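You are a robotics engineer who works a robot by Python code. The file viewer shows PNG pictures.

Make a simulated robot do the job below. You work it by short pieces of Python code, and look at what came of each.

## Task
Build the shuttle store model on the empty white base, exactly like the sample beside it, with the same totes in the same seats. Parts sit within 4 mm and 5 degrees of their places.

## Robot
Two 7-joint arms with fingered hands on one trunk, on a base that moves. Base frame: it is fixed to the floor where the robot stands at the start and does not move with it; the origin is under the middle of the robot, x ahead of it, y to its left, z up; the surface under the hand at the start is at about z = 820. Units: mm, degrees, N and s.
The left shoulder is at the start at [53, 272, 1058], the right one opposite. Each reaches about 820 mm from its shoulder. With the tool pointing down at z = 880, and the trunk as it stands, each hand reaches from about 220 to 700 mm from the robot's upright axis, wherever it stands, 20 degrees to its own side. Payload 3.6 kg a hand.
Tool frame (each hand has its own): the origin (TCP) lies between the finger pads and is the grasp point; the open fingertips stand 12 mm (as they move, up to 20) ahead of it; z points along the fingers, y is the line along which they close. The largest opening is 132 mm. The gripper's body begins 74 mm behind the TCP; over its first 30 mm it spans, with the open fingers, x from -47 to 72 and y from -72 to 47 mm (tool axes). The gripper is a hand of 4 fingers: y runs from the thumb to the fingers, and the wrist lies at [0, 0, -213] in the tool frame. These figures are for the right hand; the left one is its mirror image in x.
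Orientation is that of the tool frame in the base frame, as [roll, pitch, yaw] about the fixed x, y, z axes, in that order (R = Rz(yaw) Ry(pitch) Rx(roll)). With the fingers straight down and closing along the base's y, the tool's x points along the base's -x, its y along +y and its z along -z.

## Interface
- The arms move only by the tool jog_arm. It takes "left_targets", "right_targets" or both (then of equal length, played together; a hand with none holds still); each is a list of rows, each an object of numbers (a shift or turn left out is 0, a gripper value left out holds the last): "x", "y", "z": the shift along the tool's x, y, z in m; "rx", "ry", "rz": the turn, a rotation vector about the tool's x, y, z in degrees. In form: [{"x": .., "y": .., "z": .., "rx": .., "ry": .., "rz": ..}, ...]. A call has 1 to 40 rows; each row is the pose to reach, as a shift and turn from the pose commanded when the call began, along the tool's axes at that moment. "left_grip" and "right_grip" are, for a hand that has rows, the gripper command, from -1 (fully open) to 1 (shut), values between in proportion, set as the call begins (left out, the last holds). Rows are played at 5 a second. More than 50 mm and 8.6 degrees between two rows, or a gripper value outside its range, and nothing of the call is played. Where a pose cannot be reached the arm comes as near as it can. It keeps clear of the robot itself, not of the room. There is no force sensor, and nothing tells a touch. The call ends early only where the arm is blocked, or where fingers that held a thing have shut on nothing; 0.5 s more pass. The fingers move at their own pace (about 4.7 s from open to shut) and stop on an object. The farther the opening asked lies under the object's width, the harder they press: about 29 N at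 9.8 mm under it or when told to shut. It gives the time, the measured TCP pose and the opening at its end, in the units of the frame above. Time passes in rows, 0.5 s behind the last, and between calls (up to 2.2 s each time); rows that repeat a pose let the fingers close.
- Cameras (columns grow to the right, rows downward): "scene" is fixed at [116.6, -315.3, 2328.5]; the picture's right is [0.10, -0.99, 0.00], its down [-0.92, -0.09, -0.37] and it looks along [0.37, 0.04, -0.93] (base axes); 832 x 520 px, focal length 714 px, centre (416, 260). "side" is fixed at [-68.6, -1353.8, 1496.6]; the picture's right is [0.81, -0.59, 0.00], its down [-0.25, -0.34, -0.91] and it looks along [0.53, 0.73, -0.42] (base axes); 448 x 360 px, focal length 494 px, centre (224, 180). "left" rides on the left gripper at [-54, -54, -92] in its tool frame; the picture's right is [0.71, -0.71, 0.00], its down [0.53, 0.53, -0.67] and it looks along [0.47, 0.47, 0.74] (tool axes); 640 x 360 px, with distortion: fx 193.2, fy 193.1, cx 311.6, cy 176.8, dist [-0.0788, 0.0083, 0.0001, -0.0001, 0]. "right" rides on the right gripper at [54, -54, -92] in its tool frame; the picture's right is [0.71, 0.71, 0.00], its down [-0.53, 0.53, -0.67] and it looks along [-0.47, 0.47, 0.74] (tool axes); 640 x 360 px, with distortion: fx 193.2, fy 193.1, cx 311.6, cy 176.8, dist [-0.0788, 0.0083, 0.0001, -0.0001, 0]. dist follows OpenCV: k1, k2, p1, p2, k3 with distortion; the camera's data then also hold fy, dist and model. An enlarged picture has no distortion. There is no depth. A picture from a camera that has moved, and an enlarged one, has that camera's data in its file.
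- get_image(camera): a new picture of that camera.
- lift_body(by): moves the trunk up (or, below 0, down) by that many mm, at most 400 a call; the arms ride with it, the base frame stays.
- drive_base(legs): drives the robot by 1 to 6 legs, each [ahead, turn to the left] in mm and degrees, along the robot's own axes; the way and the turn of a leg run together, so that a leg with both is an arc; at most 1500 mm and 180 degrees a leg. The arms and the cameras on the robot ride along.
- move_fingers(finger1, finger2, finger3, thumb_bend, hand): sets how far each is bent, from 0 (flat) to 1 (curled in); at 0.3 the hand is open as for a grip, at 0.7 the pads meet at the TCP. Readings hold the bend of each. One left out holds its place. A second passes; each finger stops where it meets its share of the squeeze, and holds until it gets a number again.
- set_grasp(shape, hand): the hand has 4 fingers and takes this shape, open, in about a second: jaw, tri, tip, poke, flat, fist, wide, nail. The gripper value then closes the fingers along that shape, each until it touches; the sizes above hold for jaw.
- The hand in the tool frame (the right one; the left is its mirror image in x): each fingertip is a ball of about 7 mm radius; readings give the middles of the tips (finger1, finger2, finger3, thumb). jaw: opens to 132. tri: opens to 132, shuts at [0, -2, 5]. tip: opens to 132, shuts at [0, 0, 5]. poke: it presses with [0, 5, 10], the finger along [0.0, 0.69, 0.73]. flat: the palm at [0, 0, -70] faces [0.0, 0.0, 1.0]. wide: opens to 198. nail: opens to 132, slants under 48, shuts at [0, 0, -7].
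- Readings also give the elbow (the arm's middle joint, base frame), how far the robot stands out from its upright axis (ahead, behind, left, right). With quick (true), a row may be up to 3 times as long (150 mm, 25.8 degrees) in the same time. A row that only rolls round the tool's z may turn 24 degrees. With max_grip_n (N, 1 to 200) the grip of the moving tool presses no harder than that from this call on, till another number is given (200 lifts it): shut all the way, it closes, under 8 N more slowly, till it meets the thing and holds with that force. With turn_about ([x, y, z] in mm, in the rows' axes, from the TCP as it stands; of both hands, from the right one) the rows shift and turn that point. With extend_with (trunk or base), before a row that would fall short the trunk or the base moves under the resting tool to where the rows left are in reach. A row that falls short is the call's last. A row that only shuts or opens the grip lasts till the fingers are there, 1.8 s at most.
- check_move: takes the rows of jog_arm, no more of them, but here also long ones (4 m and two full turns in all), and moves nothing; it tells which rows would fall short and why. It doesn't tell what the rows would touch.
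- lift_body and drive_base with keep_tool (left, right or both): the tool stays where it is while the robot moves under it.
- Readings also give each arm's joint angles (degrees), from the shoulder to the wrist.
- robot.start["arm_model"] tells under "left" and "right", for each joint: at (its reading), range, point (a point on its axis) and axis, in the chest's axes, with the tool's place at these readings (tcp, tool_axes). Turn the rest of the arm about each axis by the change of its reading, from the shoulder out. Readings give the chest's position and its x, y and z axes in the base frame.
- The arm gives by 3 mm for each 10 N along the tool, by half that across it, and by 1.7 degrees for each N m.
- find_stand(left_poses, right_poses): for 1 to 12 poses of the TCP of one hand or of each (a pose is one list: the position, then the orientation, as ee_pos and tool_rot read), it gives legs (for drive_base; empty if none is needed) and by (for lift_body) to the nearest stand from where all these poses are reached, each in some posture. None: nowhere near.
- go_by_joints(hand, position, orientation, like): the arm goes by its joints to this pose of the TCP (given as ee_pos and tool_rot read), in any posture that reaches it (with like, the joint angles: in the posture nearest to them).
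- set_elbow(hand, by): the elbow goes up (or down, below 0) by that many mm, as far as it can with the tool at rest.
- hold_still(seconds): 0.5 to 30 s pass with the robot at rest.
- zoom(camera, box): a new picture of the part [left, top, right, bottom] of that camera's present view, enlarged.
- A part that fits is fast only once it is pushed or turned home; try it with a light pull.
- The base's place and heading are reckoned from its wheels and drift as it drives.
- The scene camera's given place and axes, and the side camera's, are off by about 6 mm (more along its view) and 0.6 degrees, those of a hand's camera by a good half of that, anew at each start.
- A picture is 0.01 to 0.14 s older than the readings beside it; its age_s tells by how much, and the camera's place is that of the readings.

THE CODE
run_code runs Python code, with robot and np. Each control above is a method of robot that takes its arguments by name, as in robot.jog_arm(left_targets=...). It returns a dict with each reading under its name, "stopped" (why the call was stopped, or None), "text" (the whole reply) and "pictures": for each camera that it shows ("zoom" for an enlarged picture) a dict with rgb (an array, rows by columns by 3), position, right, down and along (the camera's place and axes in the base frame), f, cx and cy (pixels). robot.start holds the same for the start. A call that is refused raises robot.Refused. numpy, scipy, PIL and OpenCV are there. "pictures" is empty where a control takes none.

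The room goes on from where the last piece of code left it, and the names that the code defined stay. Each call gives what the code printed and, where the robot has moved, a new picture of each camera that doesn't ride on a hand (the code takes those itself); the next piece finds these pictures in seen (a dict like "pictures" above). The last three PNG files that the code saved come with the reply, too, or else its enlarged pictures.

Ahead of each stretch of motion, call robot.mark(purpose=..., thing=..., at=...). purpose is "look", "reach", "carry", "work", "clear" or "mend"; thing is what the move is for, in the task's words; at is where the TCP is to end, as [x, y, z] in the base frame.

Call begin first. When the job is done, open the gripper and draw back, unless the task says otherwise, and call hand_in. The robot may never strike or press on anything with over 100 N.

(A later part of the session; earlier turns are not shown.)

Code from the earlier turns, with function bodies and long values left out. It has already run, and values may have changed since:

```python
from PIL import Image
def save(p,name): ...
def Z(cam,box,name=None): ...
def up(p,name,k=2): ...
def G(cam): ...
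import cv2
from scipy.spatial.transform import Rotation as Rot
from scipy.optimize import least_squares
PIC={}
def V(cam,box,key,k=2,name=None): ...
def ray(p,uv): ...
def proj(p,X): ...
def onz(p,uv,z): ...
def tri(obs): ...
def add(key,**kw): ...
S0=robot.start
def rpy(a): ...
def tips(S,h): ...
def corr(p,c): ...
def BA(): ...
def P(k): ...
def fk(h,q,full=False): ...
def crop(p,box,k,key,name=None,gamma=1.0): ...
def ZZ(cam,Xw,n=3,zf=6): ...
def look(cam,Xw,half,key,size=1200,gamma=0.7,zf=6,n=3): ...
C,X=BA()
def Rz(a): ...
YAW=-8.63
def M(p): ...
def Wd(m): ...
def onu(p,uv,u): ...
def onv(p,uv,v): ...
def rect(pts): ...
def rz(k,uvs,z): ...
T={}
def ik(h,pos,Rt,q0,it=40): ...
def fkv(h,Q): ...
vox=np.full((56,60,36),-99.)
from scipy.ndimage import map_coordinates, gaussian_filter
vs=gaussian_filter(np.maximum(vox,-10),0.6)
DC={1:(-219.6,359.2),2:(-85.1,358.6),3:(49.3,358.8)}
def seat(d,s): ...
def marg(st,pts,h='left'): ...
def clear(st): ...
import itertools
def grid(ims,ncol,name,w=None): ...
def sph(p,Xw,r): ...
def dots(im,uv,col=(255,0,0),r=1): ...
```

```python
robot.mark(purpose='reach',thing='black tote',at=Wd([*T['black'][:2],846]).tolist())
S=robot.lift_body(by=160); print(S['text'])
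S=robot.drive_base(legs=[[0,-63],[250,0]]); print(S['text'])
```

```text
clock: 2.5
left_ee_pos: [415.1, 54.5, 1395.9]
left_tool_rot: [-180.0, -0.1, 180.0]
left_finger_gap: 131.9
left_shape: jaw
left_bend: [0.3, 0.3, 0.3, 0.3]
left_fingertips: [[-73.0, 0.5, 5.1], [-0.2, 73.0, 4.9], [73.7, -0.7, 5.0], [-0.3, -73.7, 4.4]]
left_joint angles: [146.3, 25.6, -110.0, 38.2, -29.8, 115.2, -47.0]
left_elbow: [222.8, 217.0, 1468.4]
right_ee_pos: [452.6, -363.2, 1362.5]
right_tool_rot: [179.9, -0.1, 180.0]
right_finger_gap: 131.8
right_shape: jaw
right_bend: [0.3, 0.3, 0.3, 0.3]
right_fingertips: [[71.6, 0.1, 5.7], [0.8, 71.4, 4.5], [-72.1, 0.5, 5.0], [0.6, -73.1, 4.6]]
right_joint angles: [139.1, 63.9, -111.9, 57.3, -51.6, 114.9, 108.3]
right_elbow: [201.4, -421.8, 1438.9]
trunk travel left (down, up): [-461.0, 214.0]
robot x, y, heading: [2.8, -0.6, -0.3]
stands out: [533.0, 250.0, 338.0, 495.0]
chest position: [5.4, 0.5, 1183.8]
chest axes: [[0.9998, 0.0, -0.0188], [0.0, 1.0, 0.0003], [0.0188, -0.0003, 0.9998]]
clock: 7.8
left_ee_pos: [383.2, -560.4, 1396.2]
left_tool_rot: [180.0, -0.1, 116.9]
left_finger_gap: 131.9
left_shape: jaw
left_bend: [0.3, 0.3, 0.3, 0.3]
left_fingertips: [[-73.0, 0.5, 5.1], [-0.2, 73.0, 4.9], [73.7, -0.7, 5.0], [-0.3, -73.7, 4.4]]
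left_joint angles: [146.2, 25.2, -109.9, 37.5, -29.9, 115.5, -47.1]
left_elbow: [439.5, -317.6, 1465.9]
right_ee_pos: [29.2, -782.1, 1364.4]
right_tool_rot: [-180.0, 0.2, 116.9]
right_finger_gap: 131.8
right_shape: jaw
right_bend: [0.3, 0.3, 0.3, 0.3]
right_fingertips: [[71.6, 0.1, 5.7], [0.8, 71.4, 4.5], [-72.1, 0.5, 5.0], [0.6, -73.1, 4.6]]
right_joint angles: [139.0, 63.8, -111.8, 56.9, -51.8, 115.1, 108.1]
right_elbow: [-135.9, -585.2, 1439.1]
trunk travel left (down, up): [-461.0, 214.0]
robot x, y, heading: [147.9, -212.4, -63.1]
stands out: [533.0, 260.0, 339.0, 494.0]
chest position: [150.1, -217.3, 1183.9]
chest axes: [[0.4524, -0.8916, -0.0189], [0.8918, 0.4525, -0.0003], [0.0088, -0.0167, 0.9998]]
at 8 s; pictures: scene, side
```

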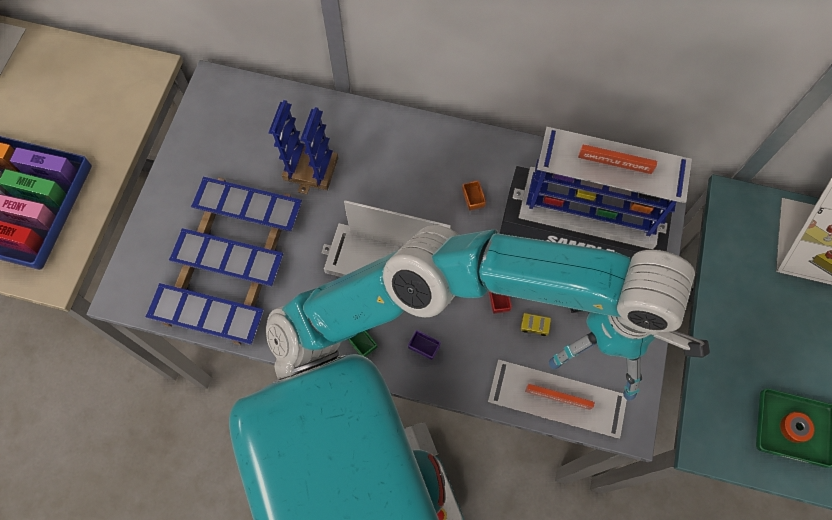

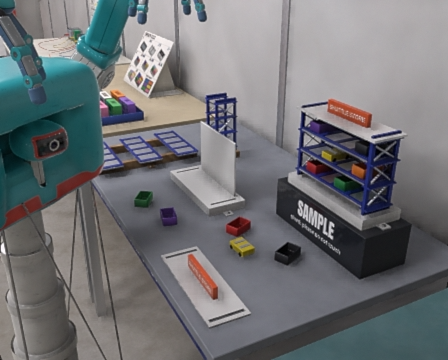

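```python
ODO=np.zeros(4)   # du,dv,dz,dyaw : true = Rz(dyaw) read + d  (model frame)
RY=Rz(YAW)
def r2t(p,o=None):
    o=ODO if o is None else o; return Rz(o[3])@M(p)+o[:3]
def R2t(Rm,o=None):
    o=ODO if o is None else o; return Rz(o[3])@RY.T@Rm
def t2r(p): return Wd(Rz(-ODO[3])@(np.array(p,float)-ODO[:3]))
def camM(p,o=None,c=None):
    q=corr(p,C[p['cam']] if c is None else c); oo=np.zeros(4) if p['cam'] in('scene','side') else o
    q['position']=r2t(q['position'],oo)
    for a in('right','down','along'): q[a]=R2t(q[a],oo)
    return q
def toolM(S,h): return r2t(S[h+'_ee_pos']),R2t(rpy(S[h+'_tool_rot']))
def Rdown(psi): return Rz(psi)@np.diag([1.,-1,-1])
def show(S,h):
    p,Rm=toolM(S,h); psi=np.degrees(np.arctan2(Rm[1,0],Rm[0,0]))%360
    tl=np.degrees(Rot.from_matrix(Rm@Rdown(psi).T).as_rotvec())
    print(h,'t=%.1f'%S['clock'],'pos',p,'psi %.2f tilt(u,v) %.2f %.2f'%(psi,tl[0],tl[1]),'gap',S[h+'_finger_gap'],'stopped',S['stopped'],'\n   tips',np.array(S[h+'_fingertips']).tolist(),'bend',list(map(float,S[h+'_bend'])),'\n   q',np.array(S[h+'_joint angles']),'elbow',r2t(S[h+'_elbow']),'base',np.array(S['robot x, y, heading']),'chest z',S['chest position'][2])
def bx(u0,u1,v0,v1,z0,z1): return np.array([[u0,v0,z0],[u1,v1,z1]],float)
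ZT=819.3
SH={}
SH['base']=[bx(-54.8,59.7,-120.9,120.9,0,25.55),bx(-54.8,59.7,128.6,144.8,0,25.55),bx(-54.8,59.7,-144.8,-128.6,0,25.55)]+[bx(a,b,c,d,0,25.55) for a,b in[(-54.8,-40.2),(40.2,59.7)] for c,d in[(120.9,128.6),(-128.6,-120.9)]]+[bx(41,46,-112,112,25.55,189.2)]
SH['tote']=[bx(-29,29,-19,19,0,24)]
SH['shuttle']=[bx(-29,29,-18,18,1,17.5)]
SH['deck']=[bx(-39.5,39.5,-119.6,119.6,0,4.5),bx(-39.5,-31,-119.6,119.6,4.5,8.5),bx(31,39.5,-119.6,119.6,4.5,8.5)]+[bx(-31,31,a,b,4.5,7.5) for a,b in[(-119.6,-105),(-62.4,-49.2),(-6.6,6.6),(49.2,62.4),(105,119.6)]]
LZ=[38,93,148,201]
SH['frame']=[bx(-39.6,39.6,-3.6,3.6,0,35),bx(-39.6,-30,-3.6,3.6,35,201),bx(30,39.6,-3.6,3.6,35,201),bx(-39.6,39.6,-3.6,3.6,201,212)]+[bx(-39.6,39.6,-12.8,12.8,z-3,z) for z in LZ]
SH['roof']=[bx(-47,47,-120.2,120.2,0,4.5),bx(-47,47,129.4,139.9,0,4.5),bx(-47,47,-139.9,-129.4,0,4.5)]+[bx(a,b,c,d,0,4.5) for a,b in[(-47,-40.65),(40.65,47)] for c,d in[(120.2,129.4),(-129.4,-120.2)]]+[bx(-5.25,5.25,-69.6,69.6,4.5,36.1)]
OB={'base':['base',np.array([0,0,ZT,0,0,0.])],'roof':['roof',np.array([-201.7,-412.2,ZT,0,0,-1.22])],
    'F1':['frame',np.array([189.5,290.2,822.3,-1.5,0,0])],'F2':['frame',np.array([189.5,220,822.3,-1.4,0,0])]}
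for d in(1,2,3): OB['D%d'%d]=['deck',np.array([*DC[d],849.3,0,0,0.])]
for k in T: OB[k]=['shuttle' if k=='shuttle' else 'tote',np.array([T[k][0],T[k][1],ZT,0,0,T[k][2]])]
def Rp(x): return Rot.from_rotvec(np.radians([x[3],x[4],0])).as_matrix()@Rz(x[5])
def inside(B,Pn): return np.any([((Pn>b[0])&(Pn<b[1])).all(1) for b in B],0)
def edges(B,step=2.0):
    Ps=[];Ds=[]
    for b in B:
        for ax in range(3):
            o=[a for a in range(3) if a!=ax]; L=b[1,ax]-b[0,ax]
            if L<5: continue
            t=np.linspace(b[0,ax]+1.7,b[1,ax]-1.7,max(3,int(L/step)))
            for i in(0,1):
                for j in(0,1):
                    Pn=np.zeros((len(t),3));Pn[:,ax]=t;Pn[:,o[0]]=b[i,o[0]];Pn[:,o[1]]=b[j,o[1]]
                    cnt=0
                    for s1 in(-.05,.05):
                        for s2 in(-.05,.05):
                            Q=Pn.copy();Q[:,o[0]]+=s1;Q[:,o[1]]+=s2;cnt=cnt+inside(B,Q)
                    Pn=Pn[cnt==1];Ps.append(Pn);Ds.append(np.tile(np.eye(3)[ax],(len(Pn),1)))
    return np.vstack(Ps),np.vstack(Ds)
ED={k:edges(v) for k,v in SH.items()}
def caps(S):
    out=[]
    for h in('left','right'):
        p,Rm=toolM(S,h); f=lambda a:p+Rm@np.array(a,float)
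        for t in np.array(S[h+'_fingertips']):
            d=np.array([t[0],t[1],0]);d/=np.linalg.norm(d)
            out+=[(f(t),f(t-[0,0,15]),9.5),(f(t-[0,0,15]),f(d*37-[0,0,70]),12)]
        out+=[(f([0,0,-105]),f([0,0,-213]),50),(f([0,0,-213]),r2t(S[h+'_elbow']),58),(f([-58 if h=='left' else 58,-58,-96]),f([0,0,-100]),-22)]
        sh=r2t(np.array(S['chest position'])+np.array(S['chest axes']).T@[25,272 if h=='left' else -272,30]); out.append((sh,r2t(S[h+'_elbow']),62))
    return out
def visible(q,Pw,S=None):
    o=q['position']; vis=((Pw-o)@q['along'])>20
    for n,(sh,x) in OB.items():
        Rm=Rp(x); a=(Pw-x[:3])@Rm; d=(o-x[:3])@Rm-a; d/=np.linalg.norm(d,axis=1)[:,None]; d[np.abs(d)<1e-9]=1e-9
        for b in SH[sh]:
            t0=(b[0]+.04-a)/d;t1=(b[1]-.04-a)/d
            tn=np.minimum(t0,t1).max(1);tf=np.maximum(t0,t1).min(1)
            vis&=~((tf>tn)&(tf>0))
    if S is not None:
        D=Pw-o;L=np.linalg.norm(D,axis=1);D=D/L[:,None]
        for a,b,r in caps(S):
            if r<0 and q['cam'] in('left','right'): continue
            for k in np.linspace(0,1,10):
                c=a+(b-a)*k-o; t=np.clip(D@c,0,L); vis&=np.linalg.norm(D*t[:,None]-c,axis=1)>abs(r)
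    return vis
def opts(n,x=None):
    sh,x0=OB[n]; x=x0 if x is None else x; Rm=Rp(x); return ED[sh][0]@Rm.T+x[:3],ED[sh][1]@Rm.T
def snap(cam,c,half,n=2):
    """enlarged picture round model point c, at least +-half mm"""
    b=G(cam); b=dict(b); b['cam']=cam; q=camM(b); c=np.array(c,float); H,W=b['rgb'].shape[:2]
    hx,hy=(half,half) if np.isscalar(half) else half
    pts=np.array([c+q['right']*a*hx+q['down']*e*hy for a,e in[(-1,0),(1,0),(0,-1),(0,1)]])
    if 'dist' in b:
        Xc=(pts-q['position'])@np.stack([q['right'],q['down'],q['along']],1); Xc[:,:2]=np.clip(Xc[:,:2]/Xc[:,2:],-2,2);Xc[:,2]=1
        uv=cv2.projectPoints(Xc,np.zeros(3),np.zeros(3),np.array([[b['f'],0,b['cx']],[0,b['fy'],b['cy']],[0,0,1]]),np.array(b['dist'],float))[0][:,0]
    else: uv=proj(q,pts)
    lo_=np.clip(uv.min(0),0,[W-12,H-12]);hi_=np.clip(uv.max(0),lo_+12,[W,H])
    ps=[robot.zoom(camera=cam,box=[float(a) for a in(*lo_,*hi_)])['pictures']['zoom'] for i in range(n)]
    p=dict(ps[0]); p['rgb']=np.mean([a['rgb'] for a in ps],0).round().astype(np.uint8); p['cam']=cam; p['S']=S
    return p
def over(p,names=None,k=2,gamma=0.75,o=None):
    q=camM(p,o); im=cv2.resize((255*(p['rgb']/255.)**gamma).astype(np.uint8),None,fx=k,fy=k,interpolation=cv2.INTER_CUBIC)
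    for n in (OB if names is None else names):
        Pw,_=opts(n); Pw=Pw[visible(q,Pw,p.get('S'))]; dots(im,proj(q,Pw)*k,(255,255,0) if n not in('shuttle','base','roof') else (255,0,255),0.7)
    return im
def match(p,q,n,Rmm):
    Pw,Dw=opts(n); idx=np.where(visible(q,Pw,p.get('S')))[0]; H,W=p['rgb'].shape[:2]
    uv=proj(q,Pw[idx]); ok=(uv>4).all(1)&(uv<[W-4,H-4]).all(1); idx=idx[ok];uv=uv[ok]
    if len(idx)==0: return None
    t=proj(q,Pw[idx]+Dw[idx]*.5)-uv; t/=np.linalg.norm(t,axis=1)[:,None]; nr=np.stack([-t[:,1],t[:,0]],1)
    sc=q['f']/((Pw[idx]-q['position'])@q['along']); Rpx=max(2.0,Rmm*np.median(sc)); s=np.arange(-Rpx-1,Rpx+1.01,.5)
    if 'sm' not in p: p['sm']=cv2.GaussianBlur(np.sqrt(p['rgb']/255.).astype(np.float32),(0,0),0.8)
    prof=0
    for a in(-1.5,0,1.5):
        xy=(uv[:,None]+nr[:,None]*s[None,:,None]+t[:,None]*a-.5).astype(np.float32); prof=prof+cv2.remap(p['sm'],xy[...,0],xy[...,1],cv2.INTER_LINEAR,borderMode=cv2.BORDER_REPLICATE)/3
    g=np.linalg.norm(prof[:,2:]-prof[:,:-2],axis=2); s=s[1:-1]
    pk=np.zeros_like(g,bool); pk[:,1:-1]=(g[:,1:-1]>=g[:,2:])&(g[:,1:-1]>g[:,:-2])
    j=np.argmax(g*pk*np.exp(-.5*(s/Rpx*1.5)**2),1); i=np.arange(len(j)); ok=pk[i,j]&(g[i,j]>0.015); j=np.clip(j,1,len(s)-2)
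    a,b,c=g[i,j-1],g[i,j],g[i,j+1]; off=s[j]+.25*(a-c)/np.minimum(a-2*b+c,-1e-9)
    return idx[ok],(uv+nr*off[:,None])[ok],nr[ok],sc[ok],np.minimum(b/0.07,1)[ok]
def fit(pics,names,free,radii=(4,2.5,1.5,1,.7),odo=False,quiet=False,prior=None):
    """fit pose entries `free` of one object, or (odo) the camera offset of hand pictures"""
    names=[names] if isinstance(names,str) else names; free=list(free)
    x=(ODO if odo else OB[names[0]][1]).copy(); xs=x.copy()
    for Rmm in radii:
        ms=[(p,n,match(p,camM(p,x if odo else None),n,Rmm)) for p in pics for n in names]; ms=[m for m in ms if m[2] is not None and len(m[2][0])]
        def f(z):
            y=x.copy();y[free]=z;r=[]
            for p,n,(idx,tg,nr,sc,w) in ms:
                Pw,_=opts(n,None if odo else y); r.append(((proj(camM(p,y if odo else None),Pw[idx])-tg)*nr).sum(1)/sc*w)
            return np.concatenate(r+[(z-xs[free])*0.02])
        s=least_squares(f,x[free],loss='cauchy',f_scale=Rmm/4,x_scale=1.0,diff_step=None); x[free]=s.x
        if not odo: OB[names[0]][1]=x.copy()
    if not quiet: print('fit',names if not odo else 'odo '+str(names),np.round(x,2).tolist(),'change',np.round(x-xs,2).tolist(),'n',len(s.fun),'med %.2f'%np.median(np.abs(s.fun)))
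    return x
for k in PIC: PIC[k]['S']=S0
for n in('D1','D2','D3'): fit([snap('scene',OB[n][1][:3],(140,80))],n,(0,1,5),radii=(1.5,1,.7))
for n in T: fit([snap('scene',OB[n][1][:3],70),snap('side',OB[n][1][:3],70),PIC['s_roof'],PIC['s_gp']],n,(0,1,5),radii=(1.5,1,.7))
fit([snap('scene',OB['roof'][1][:3],(160,90))],'roof',(0,1,5),radii=(1.5,1,.7))
a=snap('scene',[190,260,930],110);b=snap('side',[190,260,930],110)
for n in('F1','F2'): fit([a,b],n,range(6),radii=(1.5,1,.7))
p1=snap('left',[-150,-380,830],200);p2=snap('left',[-20,0,850],200)
grid([over(p1,k=1.3),over(p2,k=1.3),over(a,k=1),over(b,k=1.4)],2,'a.png')
show(S,'left')
```

```text
fit ['D1'] [-219.62, 358.27, 849.3, 0.0, 0.0, 0.03] change [-0.02, -0.93, 0.0, 0.0, 0.0, 0.03] n 857 med 0.12
fit ['D2'] [-85.28, 358.22, 849.3, 0.0, 0.0, -0.2] change [-0.18, -0.38, 0.0, 0.0, 0.0, -0.2] n 821 med 0.17
fit ['D3'] [49.04, 358.25, 849.3, 0.0, 0.0, 0.02] change [-0.26, -0.55, 0.0, 0.0, 0.0, 0.02] n 904 med 0.17
fit ['green'] [-190.03, 18.25, 819.3, 0.0, 0.0, 54.15] change [-0.68, -0.41, 0.0, 0.0, 0.0, -0.4] n 364 med 0.10
fit ['purple'] [-163.21, -113.35, 819.3, 0.0, 0.0, 77.6] change [0.28, -0.33, 0.0, 0.0, 0.0, 0.54] n 449 med 0.10
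fit ['orange'] [212.4, -136.46, 819.3, 0.0, 0.0, 29.06] change [0.19, 0.38, 0.0, 0.0, 0.0, -0.5] n 138 med 0.06
fit ['red'] [-19.04, -248.12, 819.3, 0.0, 0.0, 23.07] change [-0.17, -0.06, 0.0, 0.0, 0.0, 0.55] n 173 med 0.11
fit ['black'] [25.8, -414.43, 819.3, 0.0, 0.0, 23.42] change [0.39, -0.32, 0.0, 0.0, 0.0, 0.23] n 321 med 0.19
fit ['shuttle'] [-57.04, -335.04, 819.3, 0.0, 0.0, -86.51] change [-0.14, 0.27, 0.0, 0.0, 0.0, -0.05] n 319 med 0.15
fit ['roof'] [-201.91, -412.45, 819.3, 0.0, 0.0, -1.19] change [-0.21, -0.25, 0.0, 0.0, 0.0, 0.03] n 981 med 0.11
fit ['F1'] [189.55, 289.52, 822.38, -1.49, -0.1, -0.17] change [0.05, -0.68, 0.08, 0.01, -0.1, -0.17] n 1379 med 0.14
fit ['F2'] [189.59, 219.46, 822.25, -1.53, -0.1, -0.22] change [0.09, -0.54, -0.05, -0.13, -0.1, -0.22] n 1552 med 0.14
left t=7.8 pos [-244.3 -382.7 1396.2] psi 125.53 tilt(u,v) 0.08 0.06 gap 131.9 stopped None 
   tips [[-73.0, 0.5, 5.1], [-0.2, 73.0, 4.9], [73.7, -0.7, 5.0], [-0.3, -73.7, 4.4]] bend [0.3, 0.3, 0.3, 0.3] 
   q [ 146.2   25.2 -109.9   37.5  -29.9  115.5  -47.1] elbow [-225.1 -134.2 1465.9] base [ 147.9 -212.4  -63.1] chest z 1183.9
at 8 s; pictures: a.png
```

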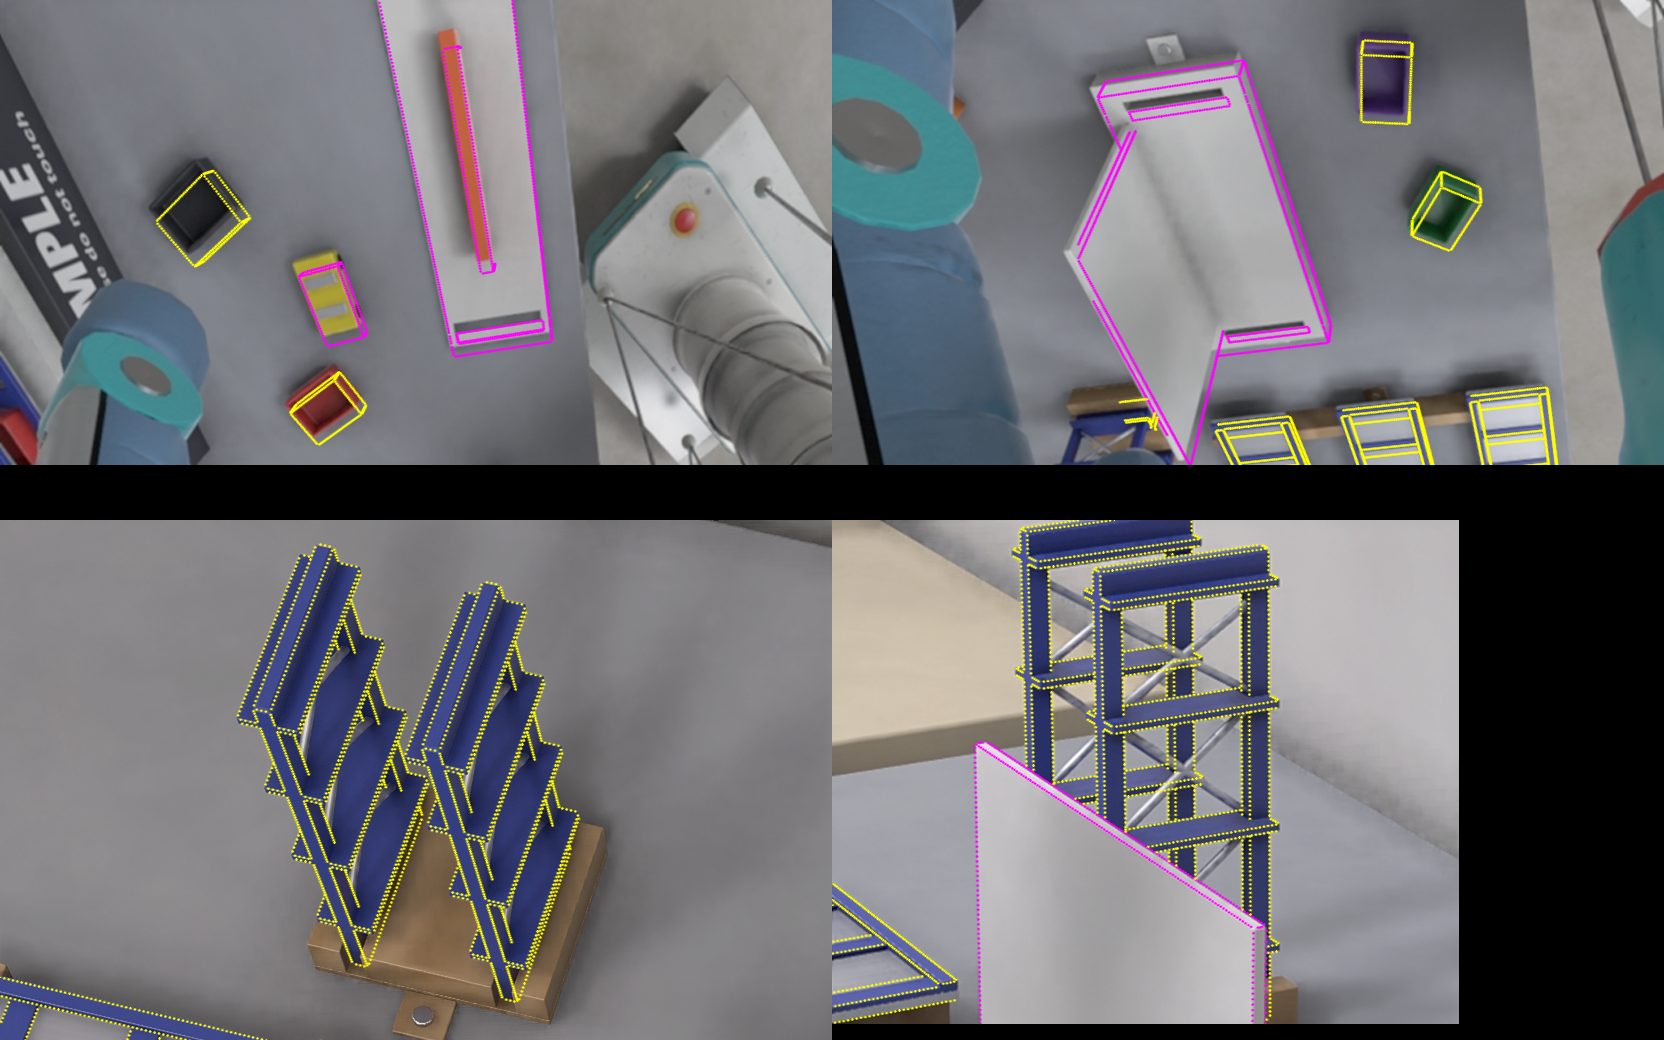

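```python
ODO[:]=[3,10,0,0]
ALL=['base','roof','black','red','shuttle','green','purple','D1','D2','D3']
ODO[:]=fit([p1,p2],ALL,(0,1,2,3),radii=(7,5,3,2,1.5,1),odo=True)
a=snap('scene',toolM(S,'left')[0],110); im=over(a,[],1)
p,Rm=toolM(S,'left')
for t in np.array(S['left_fingertips']): dots(im,sph(camM(a),p+Rm@t,7.))
grid([over(p1,k=1.3),over(p2,k=1.3),im],2,'a.png')
from scipy.spatial.transform import Slerp
from scipy.ndimage import gaussian_filter1d
def path(p0,R0,wps,vmax=42,wmax=7.5,acc=12,blend=25,vend=None):
    """wps: list of (pos, psi or R); psi is taken as unwrapped yaw. Gives rows in the model frame."""
    Ps=[np.array(p0,float)];Rs=[R0]
    for p,r in wps:
        p=np.array(p,float)
        if r is None: Ps.append(p);Rs.append(Rs[-1]);continue
        Ps.append(p);Rs.append(Rdown(r) if np.isscalar(r) else r)
    Ps=np.array(Ps);RR=Rot.from_matrix(np.array(Rs))
    seg=np.maximum(np.maximum(np.linalg.norm(np.diff(Ps,axis=0),axis=1),np.degrees((RR[1:]*RR[:-1].inv()).magnitude())*vmax/wmax),1e-3)
    s=np.r_[0,np.cumsum(seg)];L=s[-1]
    ss=np.linspace(0,L,2000);Pd=np.stack([np.interp(ss,s,Ps[:,i]) for i in range(3)],1)
    for k in range(1,len(Ps)-1):
        b=min(blend if np.isscalar(blend) else blend[k-1],seg[k-1]*(.9 if k==1 else .5),seg[k]*(.9 if k==len(Ps)-2 else .5)); m=np.abs(ss-s[k])<b; t=((ss[m]-s[k]+b)/(2*b))[:,None]
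        A=Ps[k]+(Ps[k-1]-Ps[k])*b/seg[k-1];B=Ps[k]+(Ps[k+1]-Ps[k])*b/seg[k]; Pd[m]=(1-t)**2*A+2*t*(1-t)*Ps[k]+t*t*B
    mid=(ss[1:]+ss[:-1])/2; v=np.minimum(vmax,np.sqrt(2*acc*np.minimum(mid,L-mid)))
    tt=np.r_[0,np.cumsum(np.diff(ss)/v)];n=max(1,int(np.ceil(tt[-1])))
    sk=np.clip(np.interp(np.linspace(0,tt[-1],n+1)[1:],tt,ss),0,L)
    return np.stack([np.interp(sk,ss,Pd[:,i]) for i in range(3)],1),Slerp(s,RR)(sk).as_matrix()
def rows(h,wps,**kw):
    p0,R0=toolM(S,h); Pk,Rk=path(p0,R0,wps,**kw); out=[]
    for p,Rm in zip(Pk,Rk):
        d=R0.T@(p-p0)/1000; w=np.degrees(Rot.from_matrix(R0.T@Rm).as_rotvec())
        out.append(dict(zip(('x','y','z','rx','ry','rz'),map(float,[*d,*w]))))
    return out
def chk(h,wps,**kw):
    r=rows(h,wps,**kw); print(len(r),'rows:',robot.check_move(**{h+'_targets':r})['text'])
def go(h,wps,gap=None,force=None,**kw):
    global S
    a={h+'_targets':rows(h,wps,**kw)}
    if gap is not None: a[h+'_grip']=float(np.clip(1-gap/66,-1,1))
    if force is not None: a['max_grip_n']=force
    S=robot.jog_arm(**a); show(S,h); print('   miss',toolM(S,h)[0]-wps[-1][0],'rows',len(a[h+'_targets']))
    return S
def grip(h,gap,force=None,n=1):
    global S
    a={h+'_targets':[{}]*n,h+'_grip':float(np.clip(1-gap/66,-1,1))}
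    if force is not None: a['max_grip_n']=force
    S=robot.jog_arm(**a); show(S,h); return S
def mark(purpose,thing,p): robot.mark(purpose=purpose,thing=thing,at=[round(float(a),1) for a in t2r(p)])
x=OB['black'][1]
chk('left',[([x[0]-20,x[1],1000],x[5]+180),([x[0],x[1],905],x[5]+180)],blend=70)
```

```text
fit odo ['base', 'roof', 'black', 'red', 'shuttle', 'green', 'purple', 'D1', 'D2', 'D3'] [-1.53, 9.55, -0.95, 0.14] change [-4.53, -0.45, -0.95, 0.14] n 3832 med 0.40
17 rows: every row is in reach
left fingertips at the last pose, as now bent (base frame): [[715.0, -622.0, 903.0], [626.0, -570.0, 903.0], [574.0, -659.0, 903.0], [663.0, -711.0, 903.0]]
at 8 s; pictures: scene, side, a.png
```

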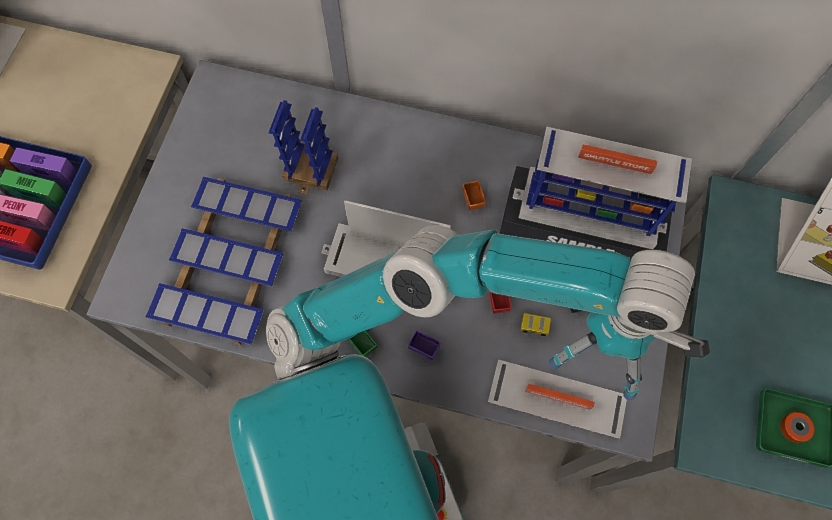

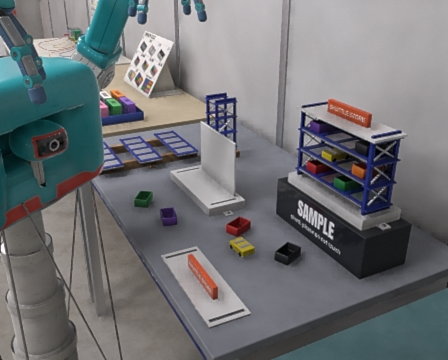

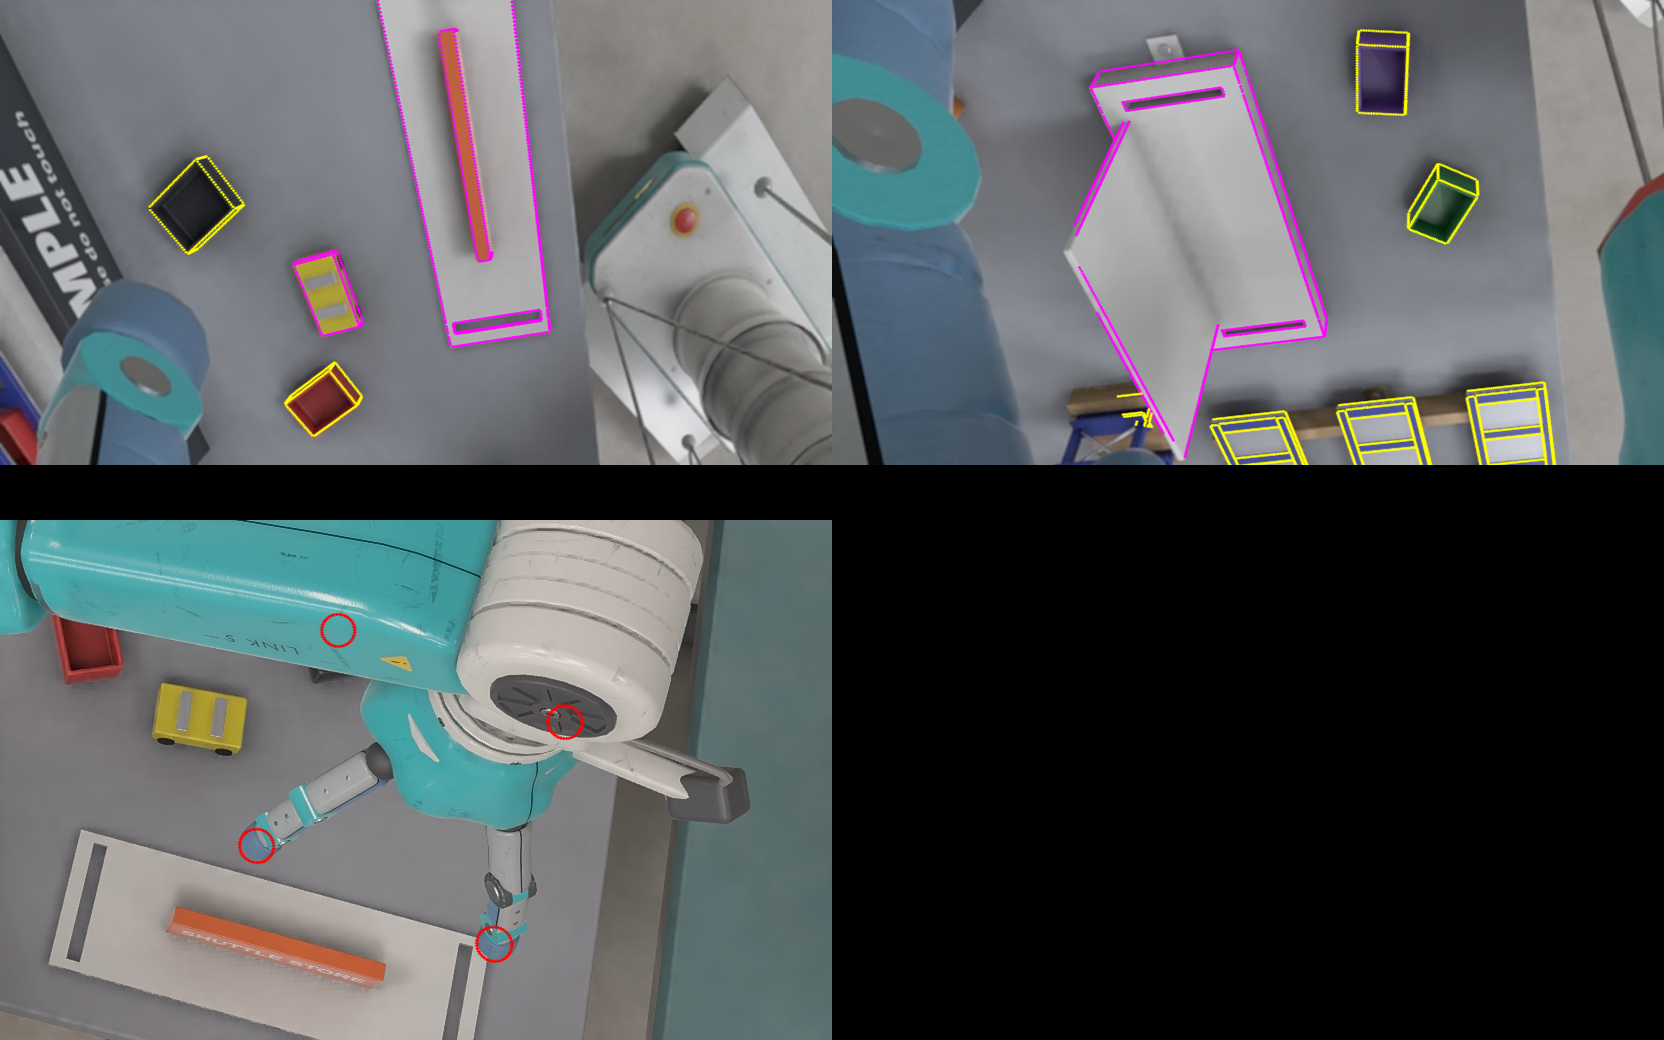

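```python
print('box front',M(onz(P('s_samp'),(45,748),928.5)),M(onz(P('s_samp'),(138,342),928.5)))
CAL=[(p1,ALL),(p2,ALL)]
x=OB['black'][1]
mark('reach','black tote',[x[0],x[1],846])
go('left',[([x[0]-15,x[1],1000],x[5]+90),([x[0],x[1],890],x[5]+90)],gap=78,blend=80)
p=snap('left',x[:3]+[0,0,20],90)
o=fit([p],['black','shuttle','red'],(0,1,2),odo=True)
grid([over(p,k=2)],1,'a.png')
```

```text
box front [ 120.5 -216.1  928.5] [ 257.6 -215.4  928.5]
left t=12.3 pos [  26.  -413.8  893.2] psi 113.57 tilt(u,v) 0.05 0.13 gap 77.7 stopped None 
   tips [[-45.0, -0.5, 5.8], [-0.2, 45.1, 4.7], [44.8, -0.6, 4.7], [0.4, -46.5, 5.3]] bend [0.47, 0.47, 0.47, 0.46] 
   q [  93.6   33.1 -118.5   49.4  -52.4   63.2  -78.9] elbow [ -53.6 -157.5 1222.2] base [ 147.9 -212.4  -63.1] chest z 1182.4
   miss [0.2 0.6 3.2] rows 18
fit odo ['black', 'shuttle', 'red'] [-0.59, 8.27, 1.7, 0.14] change [0.94, -1.28, 2.66, 0.0] n 53 med 0.26
at 12 s; pictures: scene, side, a.png
```

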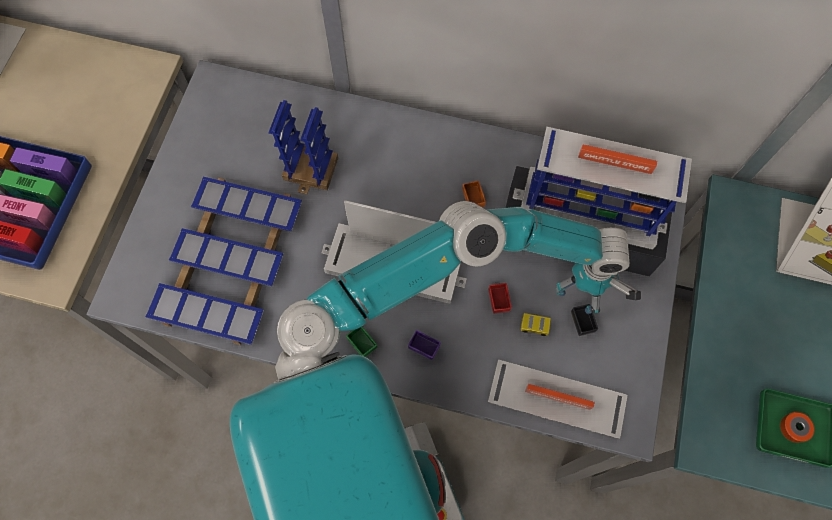

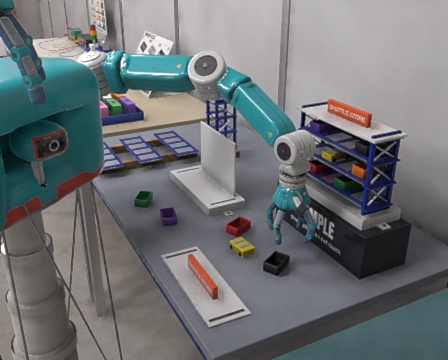

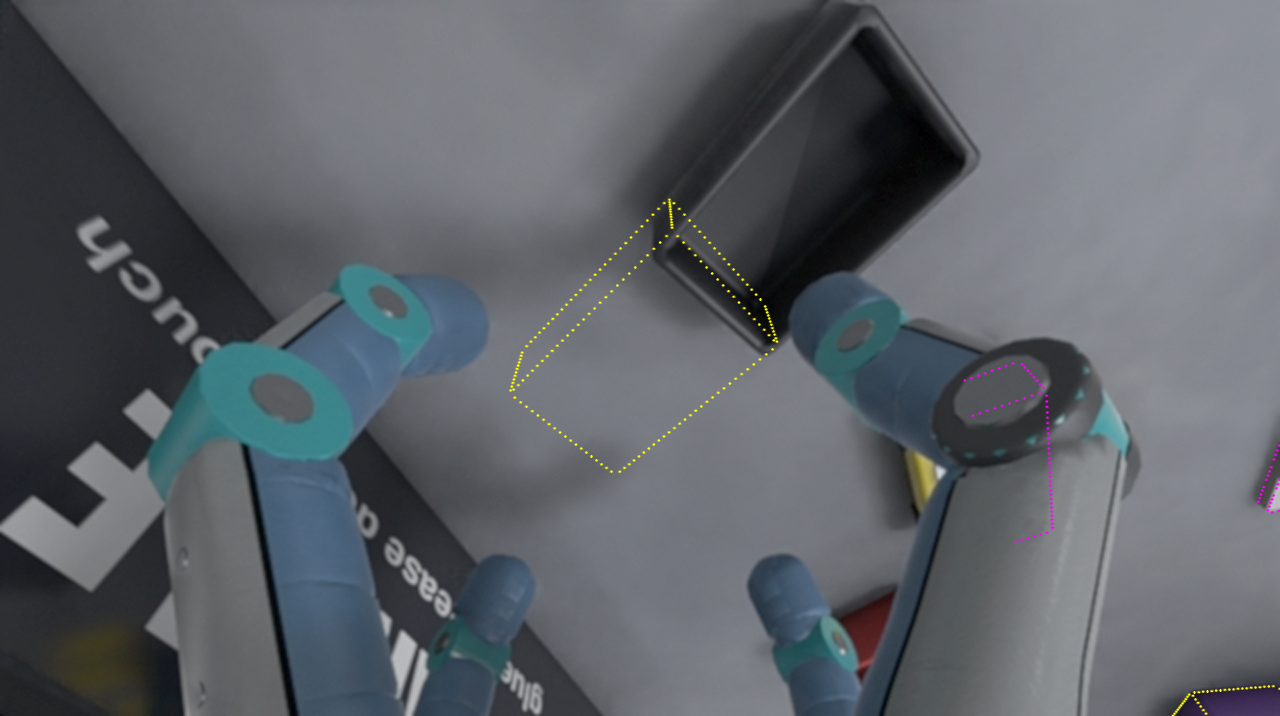

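```python
sc=dict(seen['scene']);sc['cam']='scene'
c=onz(camM(sc),(585,319),843);print(c)
OB['black'][1][:2]=c[:2];OB['black'][1][5]=30
a=snap('scene',OB['black'][1][:3],70);b=snap('side',OB['black'][1][:3]+[0,0,10],70)
fit([a,b],'black',(0,1,5),radii=(6,4,2.5,1.5,1,.7))
o=fit([p],['black'],(0,1,2),odo=True)
for n in('green','purple','orange','red','shuttle'): fit([snap('scene',OB[n][1][:3],70),snap('side',OB[n][1][:3],70)],n,(0,1,5),radii=(1.5,1,.7)) if n!='orange' else 0
V('side',[255,175,330,255],'d_h2',2.4,name='b.png')
grid([over(p,k=1.3),over(a,k=1),over(b,k=1.4)],2,'a.png')
```

```text
[ -23.  -435.2  843. ]
fit ['black'] [-21.24, -436.33, 819.3, 0.0, 0.0, 27.82] change [1.75, -1.09, 0.0, 0.0, 0.0, -2.18] n 310 med 0.17
fit odo ['black'] [-0.97, 8.55, 2.95, 0.14] change [0.56, -0.99, 3.9, 0.0] n 113 med 0.07
fit ['green'] [-190.09, 18.2, 819.3, 0.0, 0.0, 54.02] change [-0.05, -0.05, 0.0, 0.0, 0.0, -0.13] n 265 med 0.14
fit ['purple'] [-163.06, -113.24, 819.3, 0.0, 0.0, 77.39] change [0.16, 0.11, 0.0, 0.0, 0.0, -0.21] n 287 med 0.09
fit ['red'] [-18.55, -247.52, 819.3, 0.0, 0.0, 22.95] change [0.49, 0.59, 0.0, 0.0, 0.0, -0.12] n 314 med 0.12
fit ['shuttle'] [-56.83, -335.06, 819.3, 0.0, 0.0, -86.61] change [0.21, -0.02, 0.0, 0.0, 0.0, -0.11] n 259 med 0.10
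at 12 s; pictures: b.png, a.png
```

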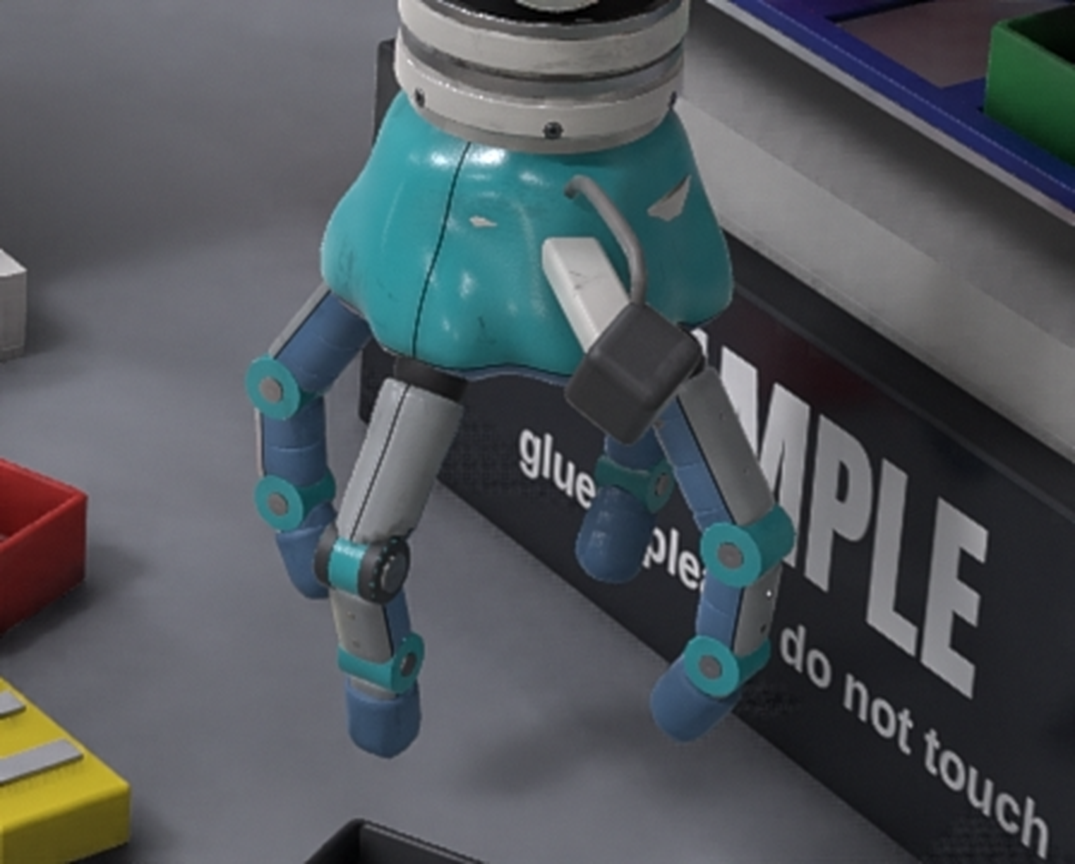

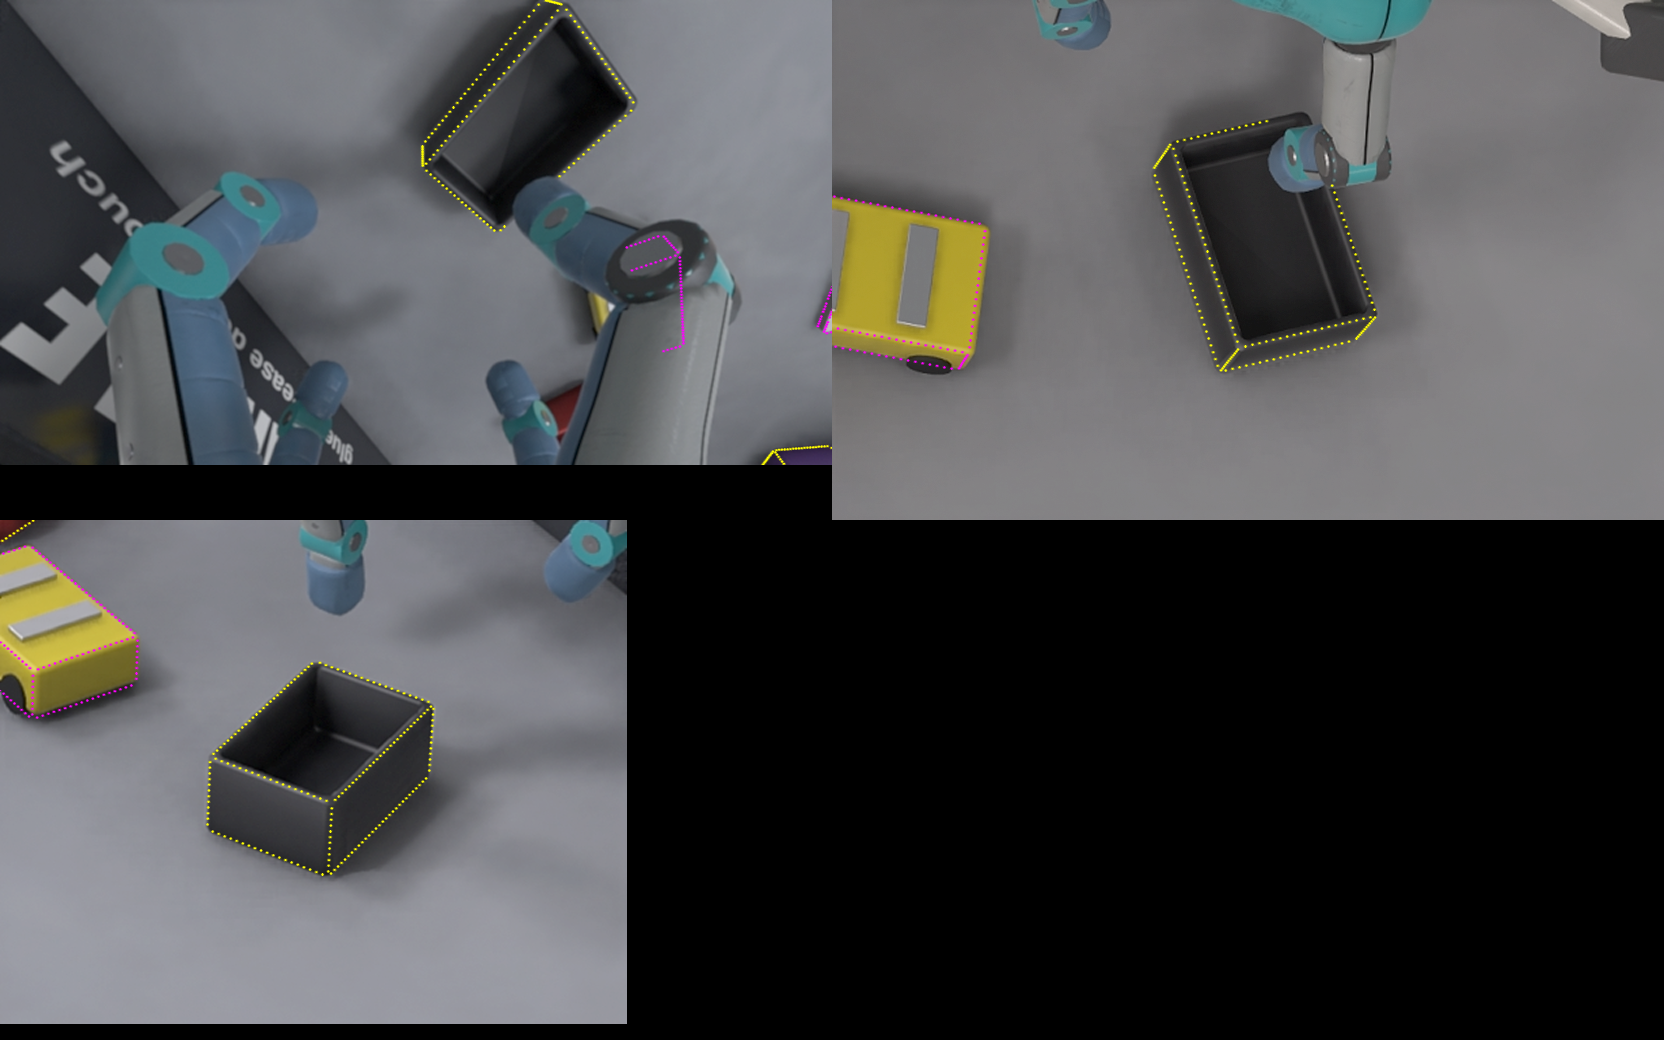

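```python
q=camM(PIC['d_h2']);pp,Rm=toolM(S,'left')
for i,uv in[(3,(385,724)),(0,(684,708)),(1,(610,549))]:
    t=pp+Rm@np.array(S['left_fingertips'][i]); print(i,(np.array(uv)-proj(q,t))*((t-q['position'])@q['along'])/q['f'])
def knuck(t):
    r=np.hypot(t[0],t[1]);d=np.array([t[0],t[1],0])/r
    return d*np.interp(r,[7,45,73],[23,55,73])+[0,0,np.interp(r,[7,45,73],[-6,-11,-13])],d*np.interp(r,[7,45,73],[41,60,63])+[0,0,np.interp(r,[7,45,73],[-29,-38,-40])],d*35-[0,0,70]
def caps(S):
    out=[]
    for h in('left','right'):
        p,Rm=toolM(S,h); f=lambda a:p+Rm@np.array(a,float)
        for t in np.array(S[h+'_fingertips']):
            k2,k1,k0=knuck(t); out+=[(f(t),f(k2),9.5),(f(k2),f(k1),11.5),(f(k1),f(k0),12.5)]
        out+=[(f([0,0,-115]),f([0,0,-213]),50),(f([0,0,-213]),r2t(S[h+'_elbow']),52),(f([-58 if h=='left' else 58,-58,-96]),f([0,0,-100]),-22)]
        sh=r2t(np.array(S['chest position'])+np.array(S['chest axes']).T@[25,272 if h=='left' else -272,30]); out.append((sh,r2t(S[h+'_elbow']),58))
    return out
CAL.append((p,['black']))
ODO[:3]=[-1.1,8.8,0.5]
x=OB['black'][1]
mark('reach','black tote',[x[0],x[1],839.5])
go('left',[([x[0],x[1],872],x[5]+90),([x[0],x[1],839.5],x[5]+90)],blend=14,vmax=25,acc=8)
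p=snap('left',x[:3]+[0,0,20],70)
o=fit([p],['black'],(0,1,2),odo=True)
b=snap('side',x[:3]+[0,0,10],70)
grid([over(p,k=1.4),over(b,k=1.4)],2,'a.png')
```

```text
3 [0.4 2.2]
0 [1. 2.]
1 [-0.1  1. ]
left t=14.1 pos [ -23.  -435.   840.5] psi 117.47 tilt(u,v) 0.18 -0.13 gap 77.7 stopped None 
   tips [[-45.0, -0.5, 5.8], [-0.2, 45.1, 4.7], [44.8, -0.6, 4.7], [0.4, -46.5, 5.3]] bend [0.47, 0.47, 0.47, 0.46] 
   q [  90.2   24.3 -121.2   45.9  -51.3   58.7  -70.8] elbow [ -80.6 -188.1 1190.6] base [ 147.9 -212.4  -63.1] chest z 1183.8
   miss [-1.8  1.3  1. ] rows 7
fit odo ['black'] [-1.5, 8.37, 2.67, 0.14] change [-0.4, -0.43, 2.17, 0.0] n 141 med 0.05
at 14 s; pictures: scene, side, a.png
```

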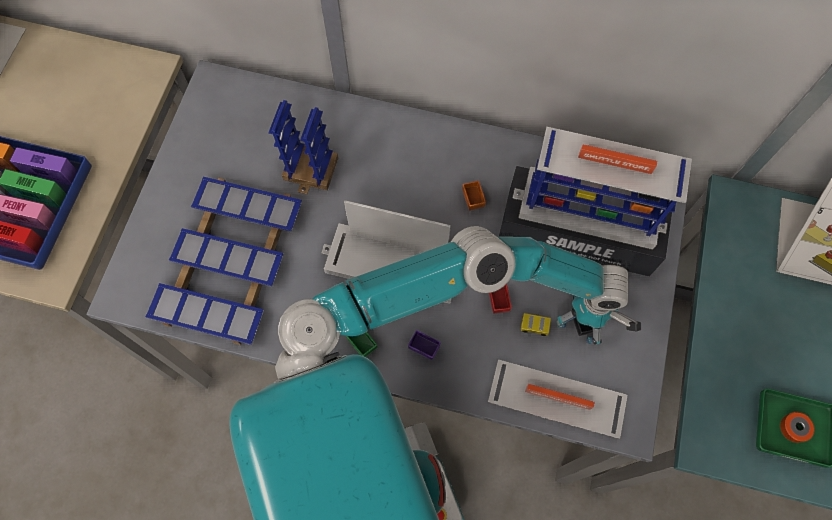

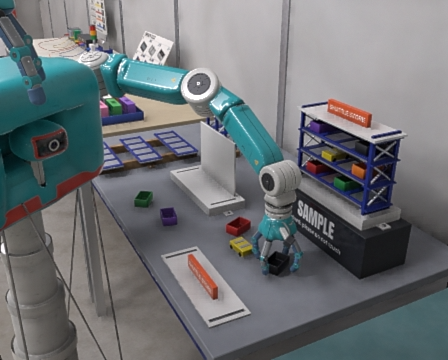

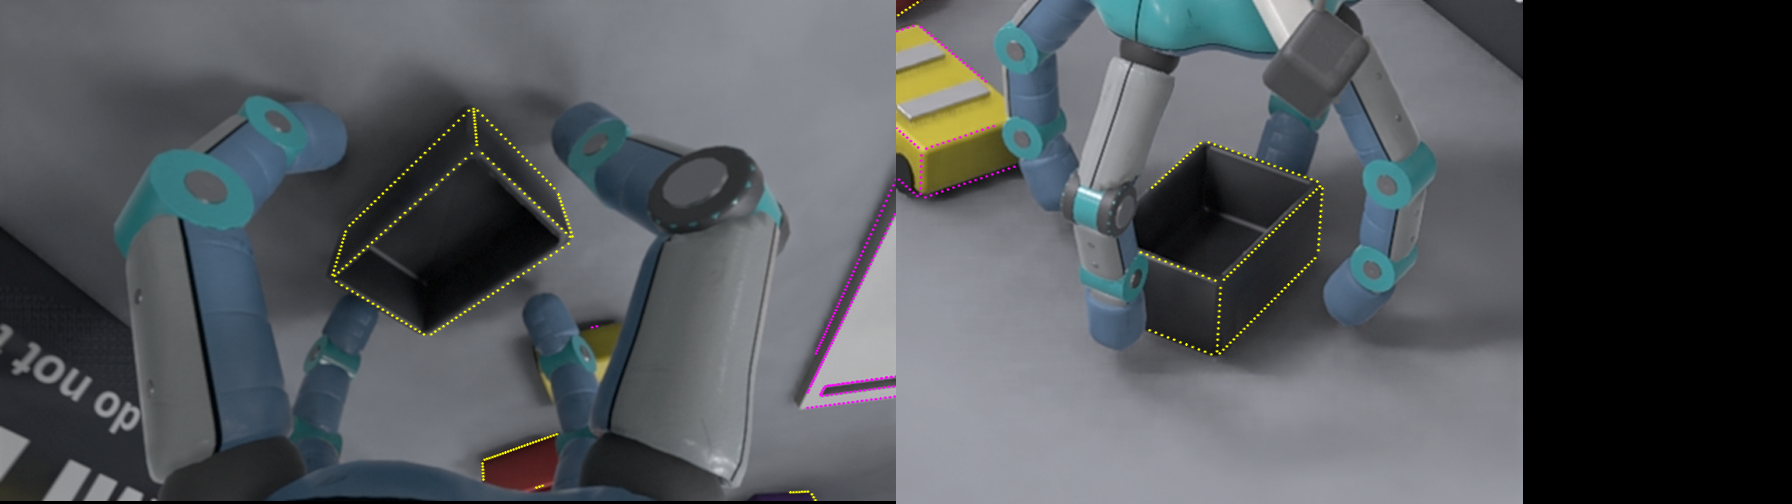

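```python
grip('left',0,force=12)
p=snap('left',x[:3]+[0,0,20],70);b=snap('side',x[:3]+[0,0,10],70)
fit([p],'black',(0,1,5))
grid([over(p,k=1.4),over(b,k=1.4)],2,'a.png')
```

```text
left t=16.3 pos [ -22.8 -434.8  840.5] psi 117.47 tilt(u,v) 0.18 -0.13 gap 48.9 stopped None 
   tips [[-24.6, 0.0, 4.0], [-0.9, 34.1, 5.4], [22.8, 0.1, 5.5], [0.3, -33.9, 4.9]] bend [0.59, 0.54, 0.6, 0.53] 
   q [  90.2   24.4 -121.2   46.   -51.3   58.6  -70.7] elbow [ -82.1 -184.5 1189.8] base [ 147.9 -212.4  -63.1] chest z 1183.8
fit ['black'] [-21.15, -435.16, 819.3, 0.0, 0.0, 28.42] change [0.09, 1.17, 0.0, 0.0, 0.0, 0.61] n 113 med 0.11
at 16 s; pictures: scene, side, a.png
```

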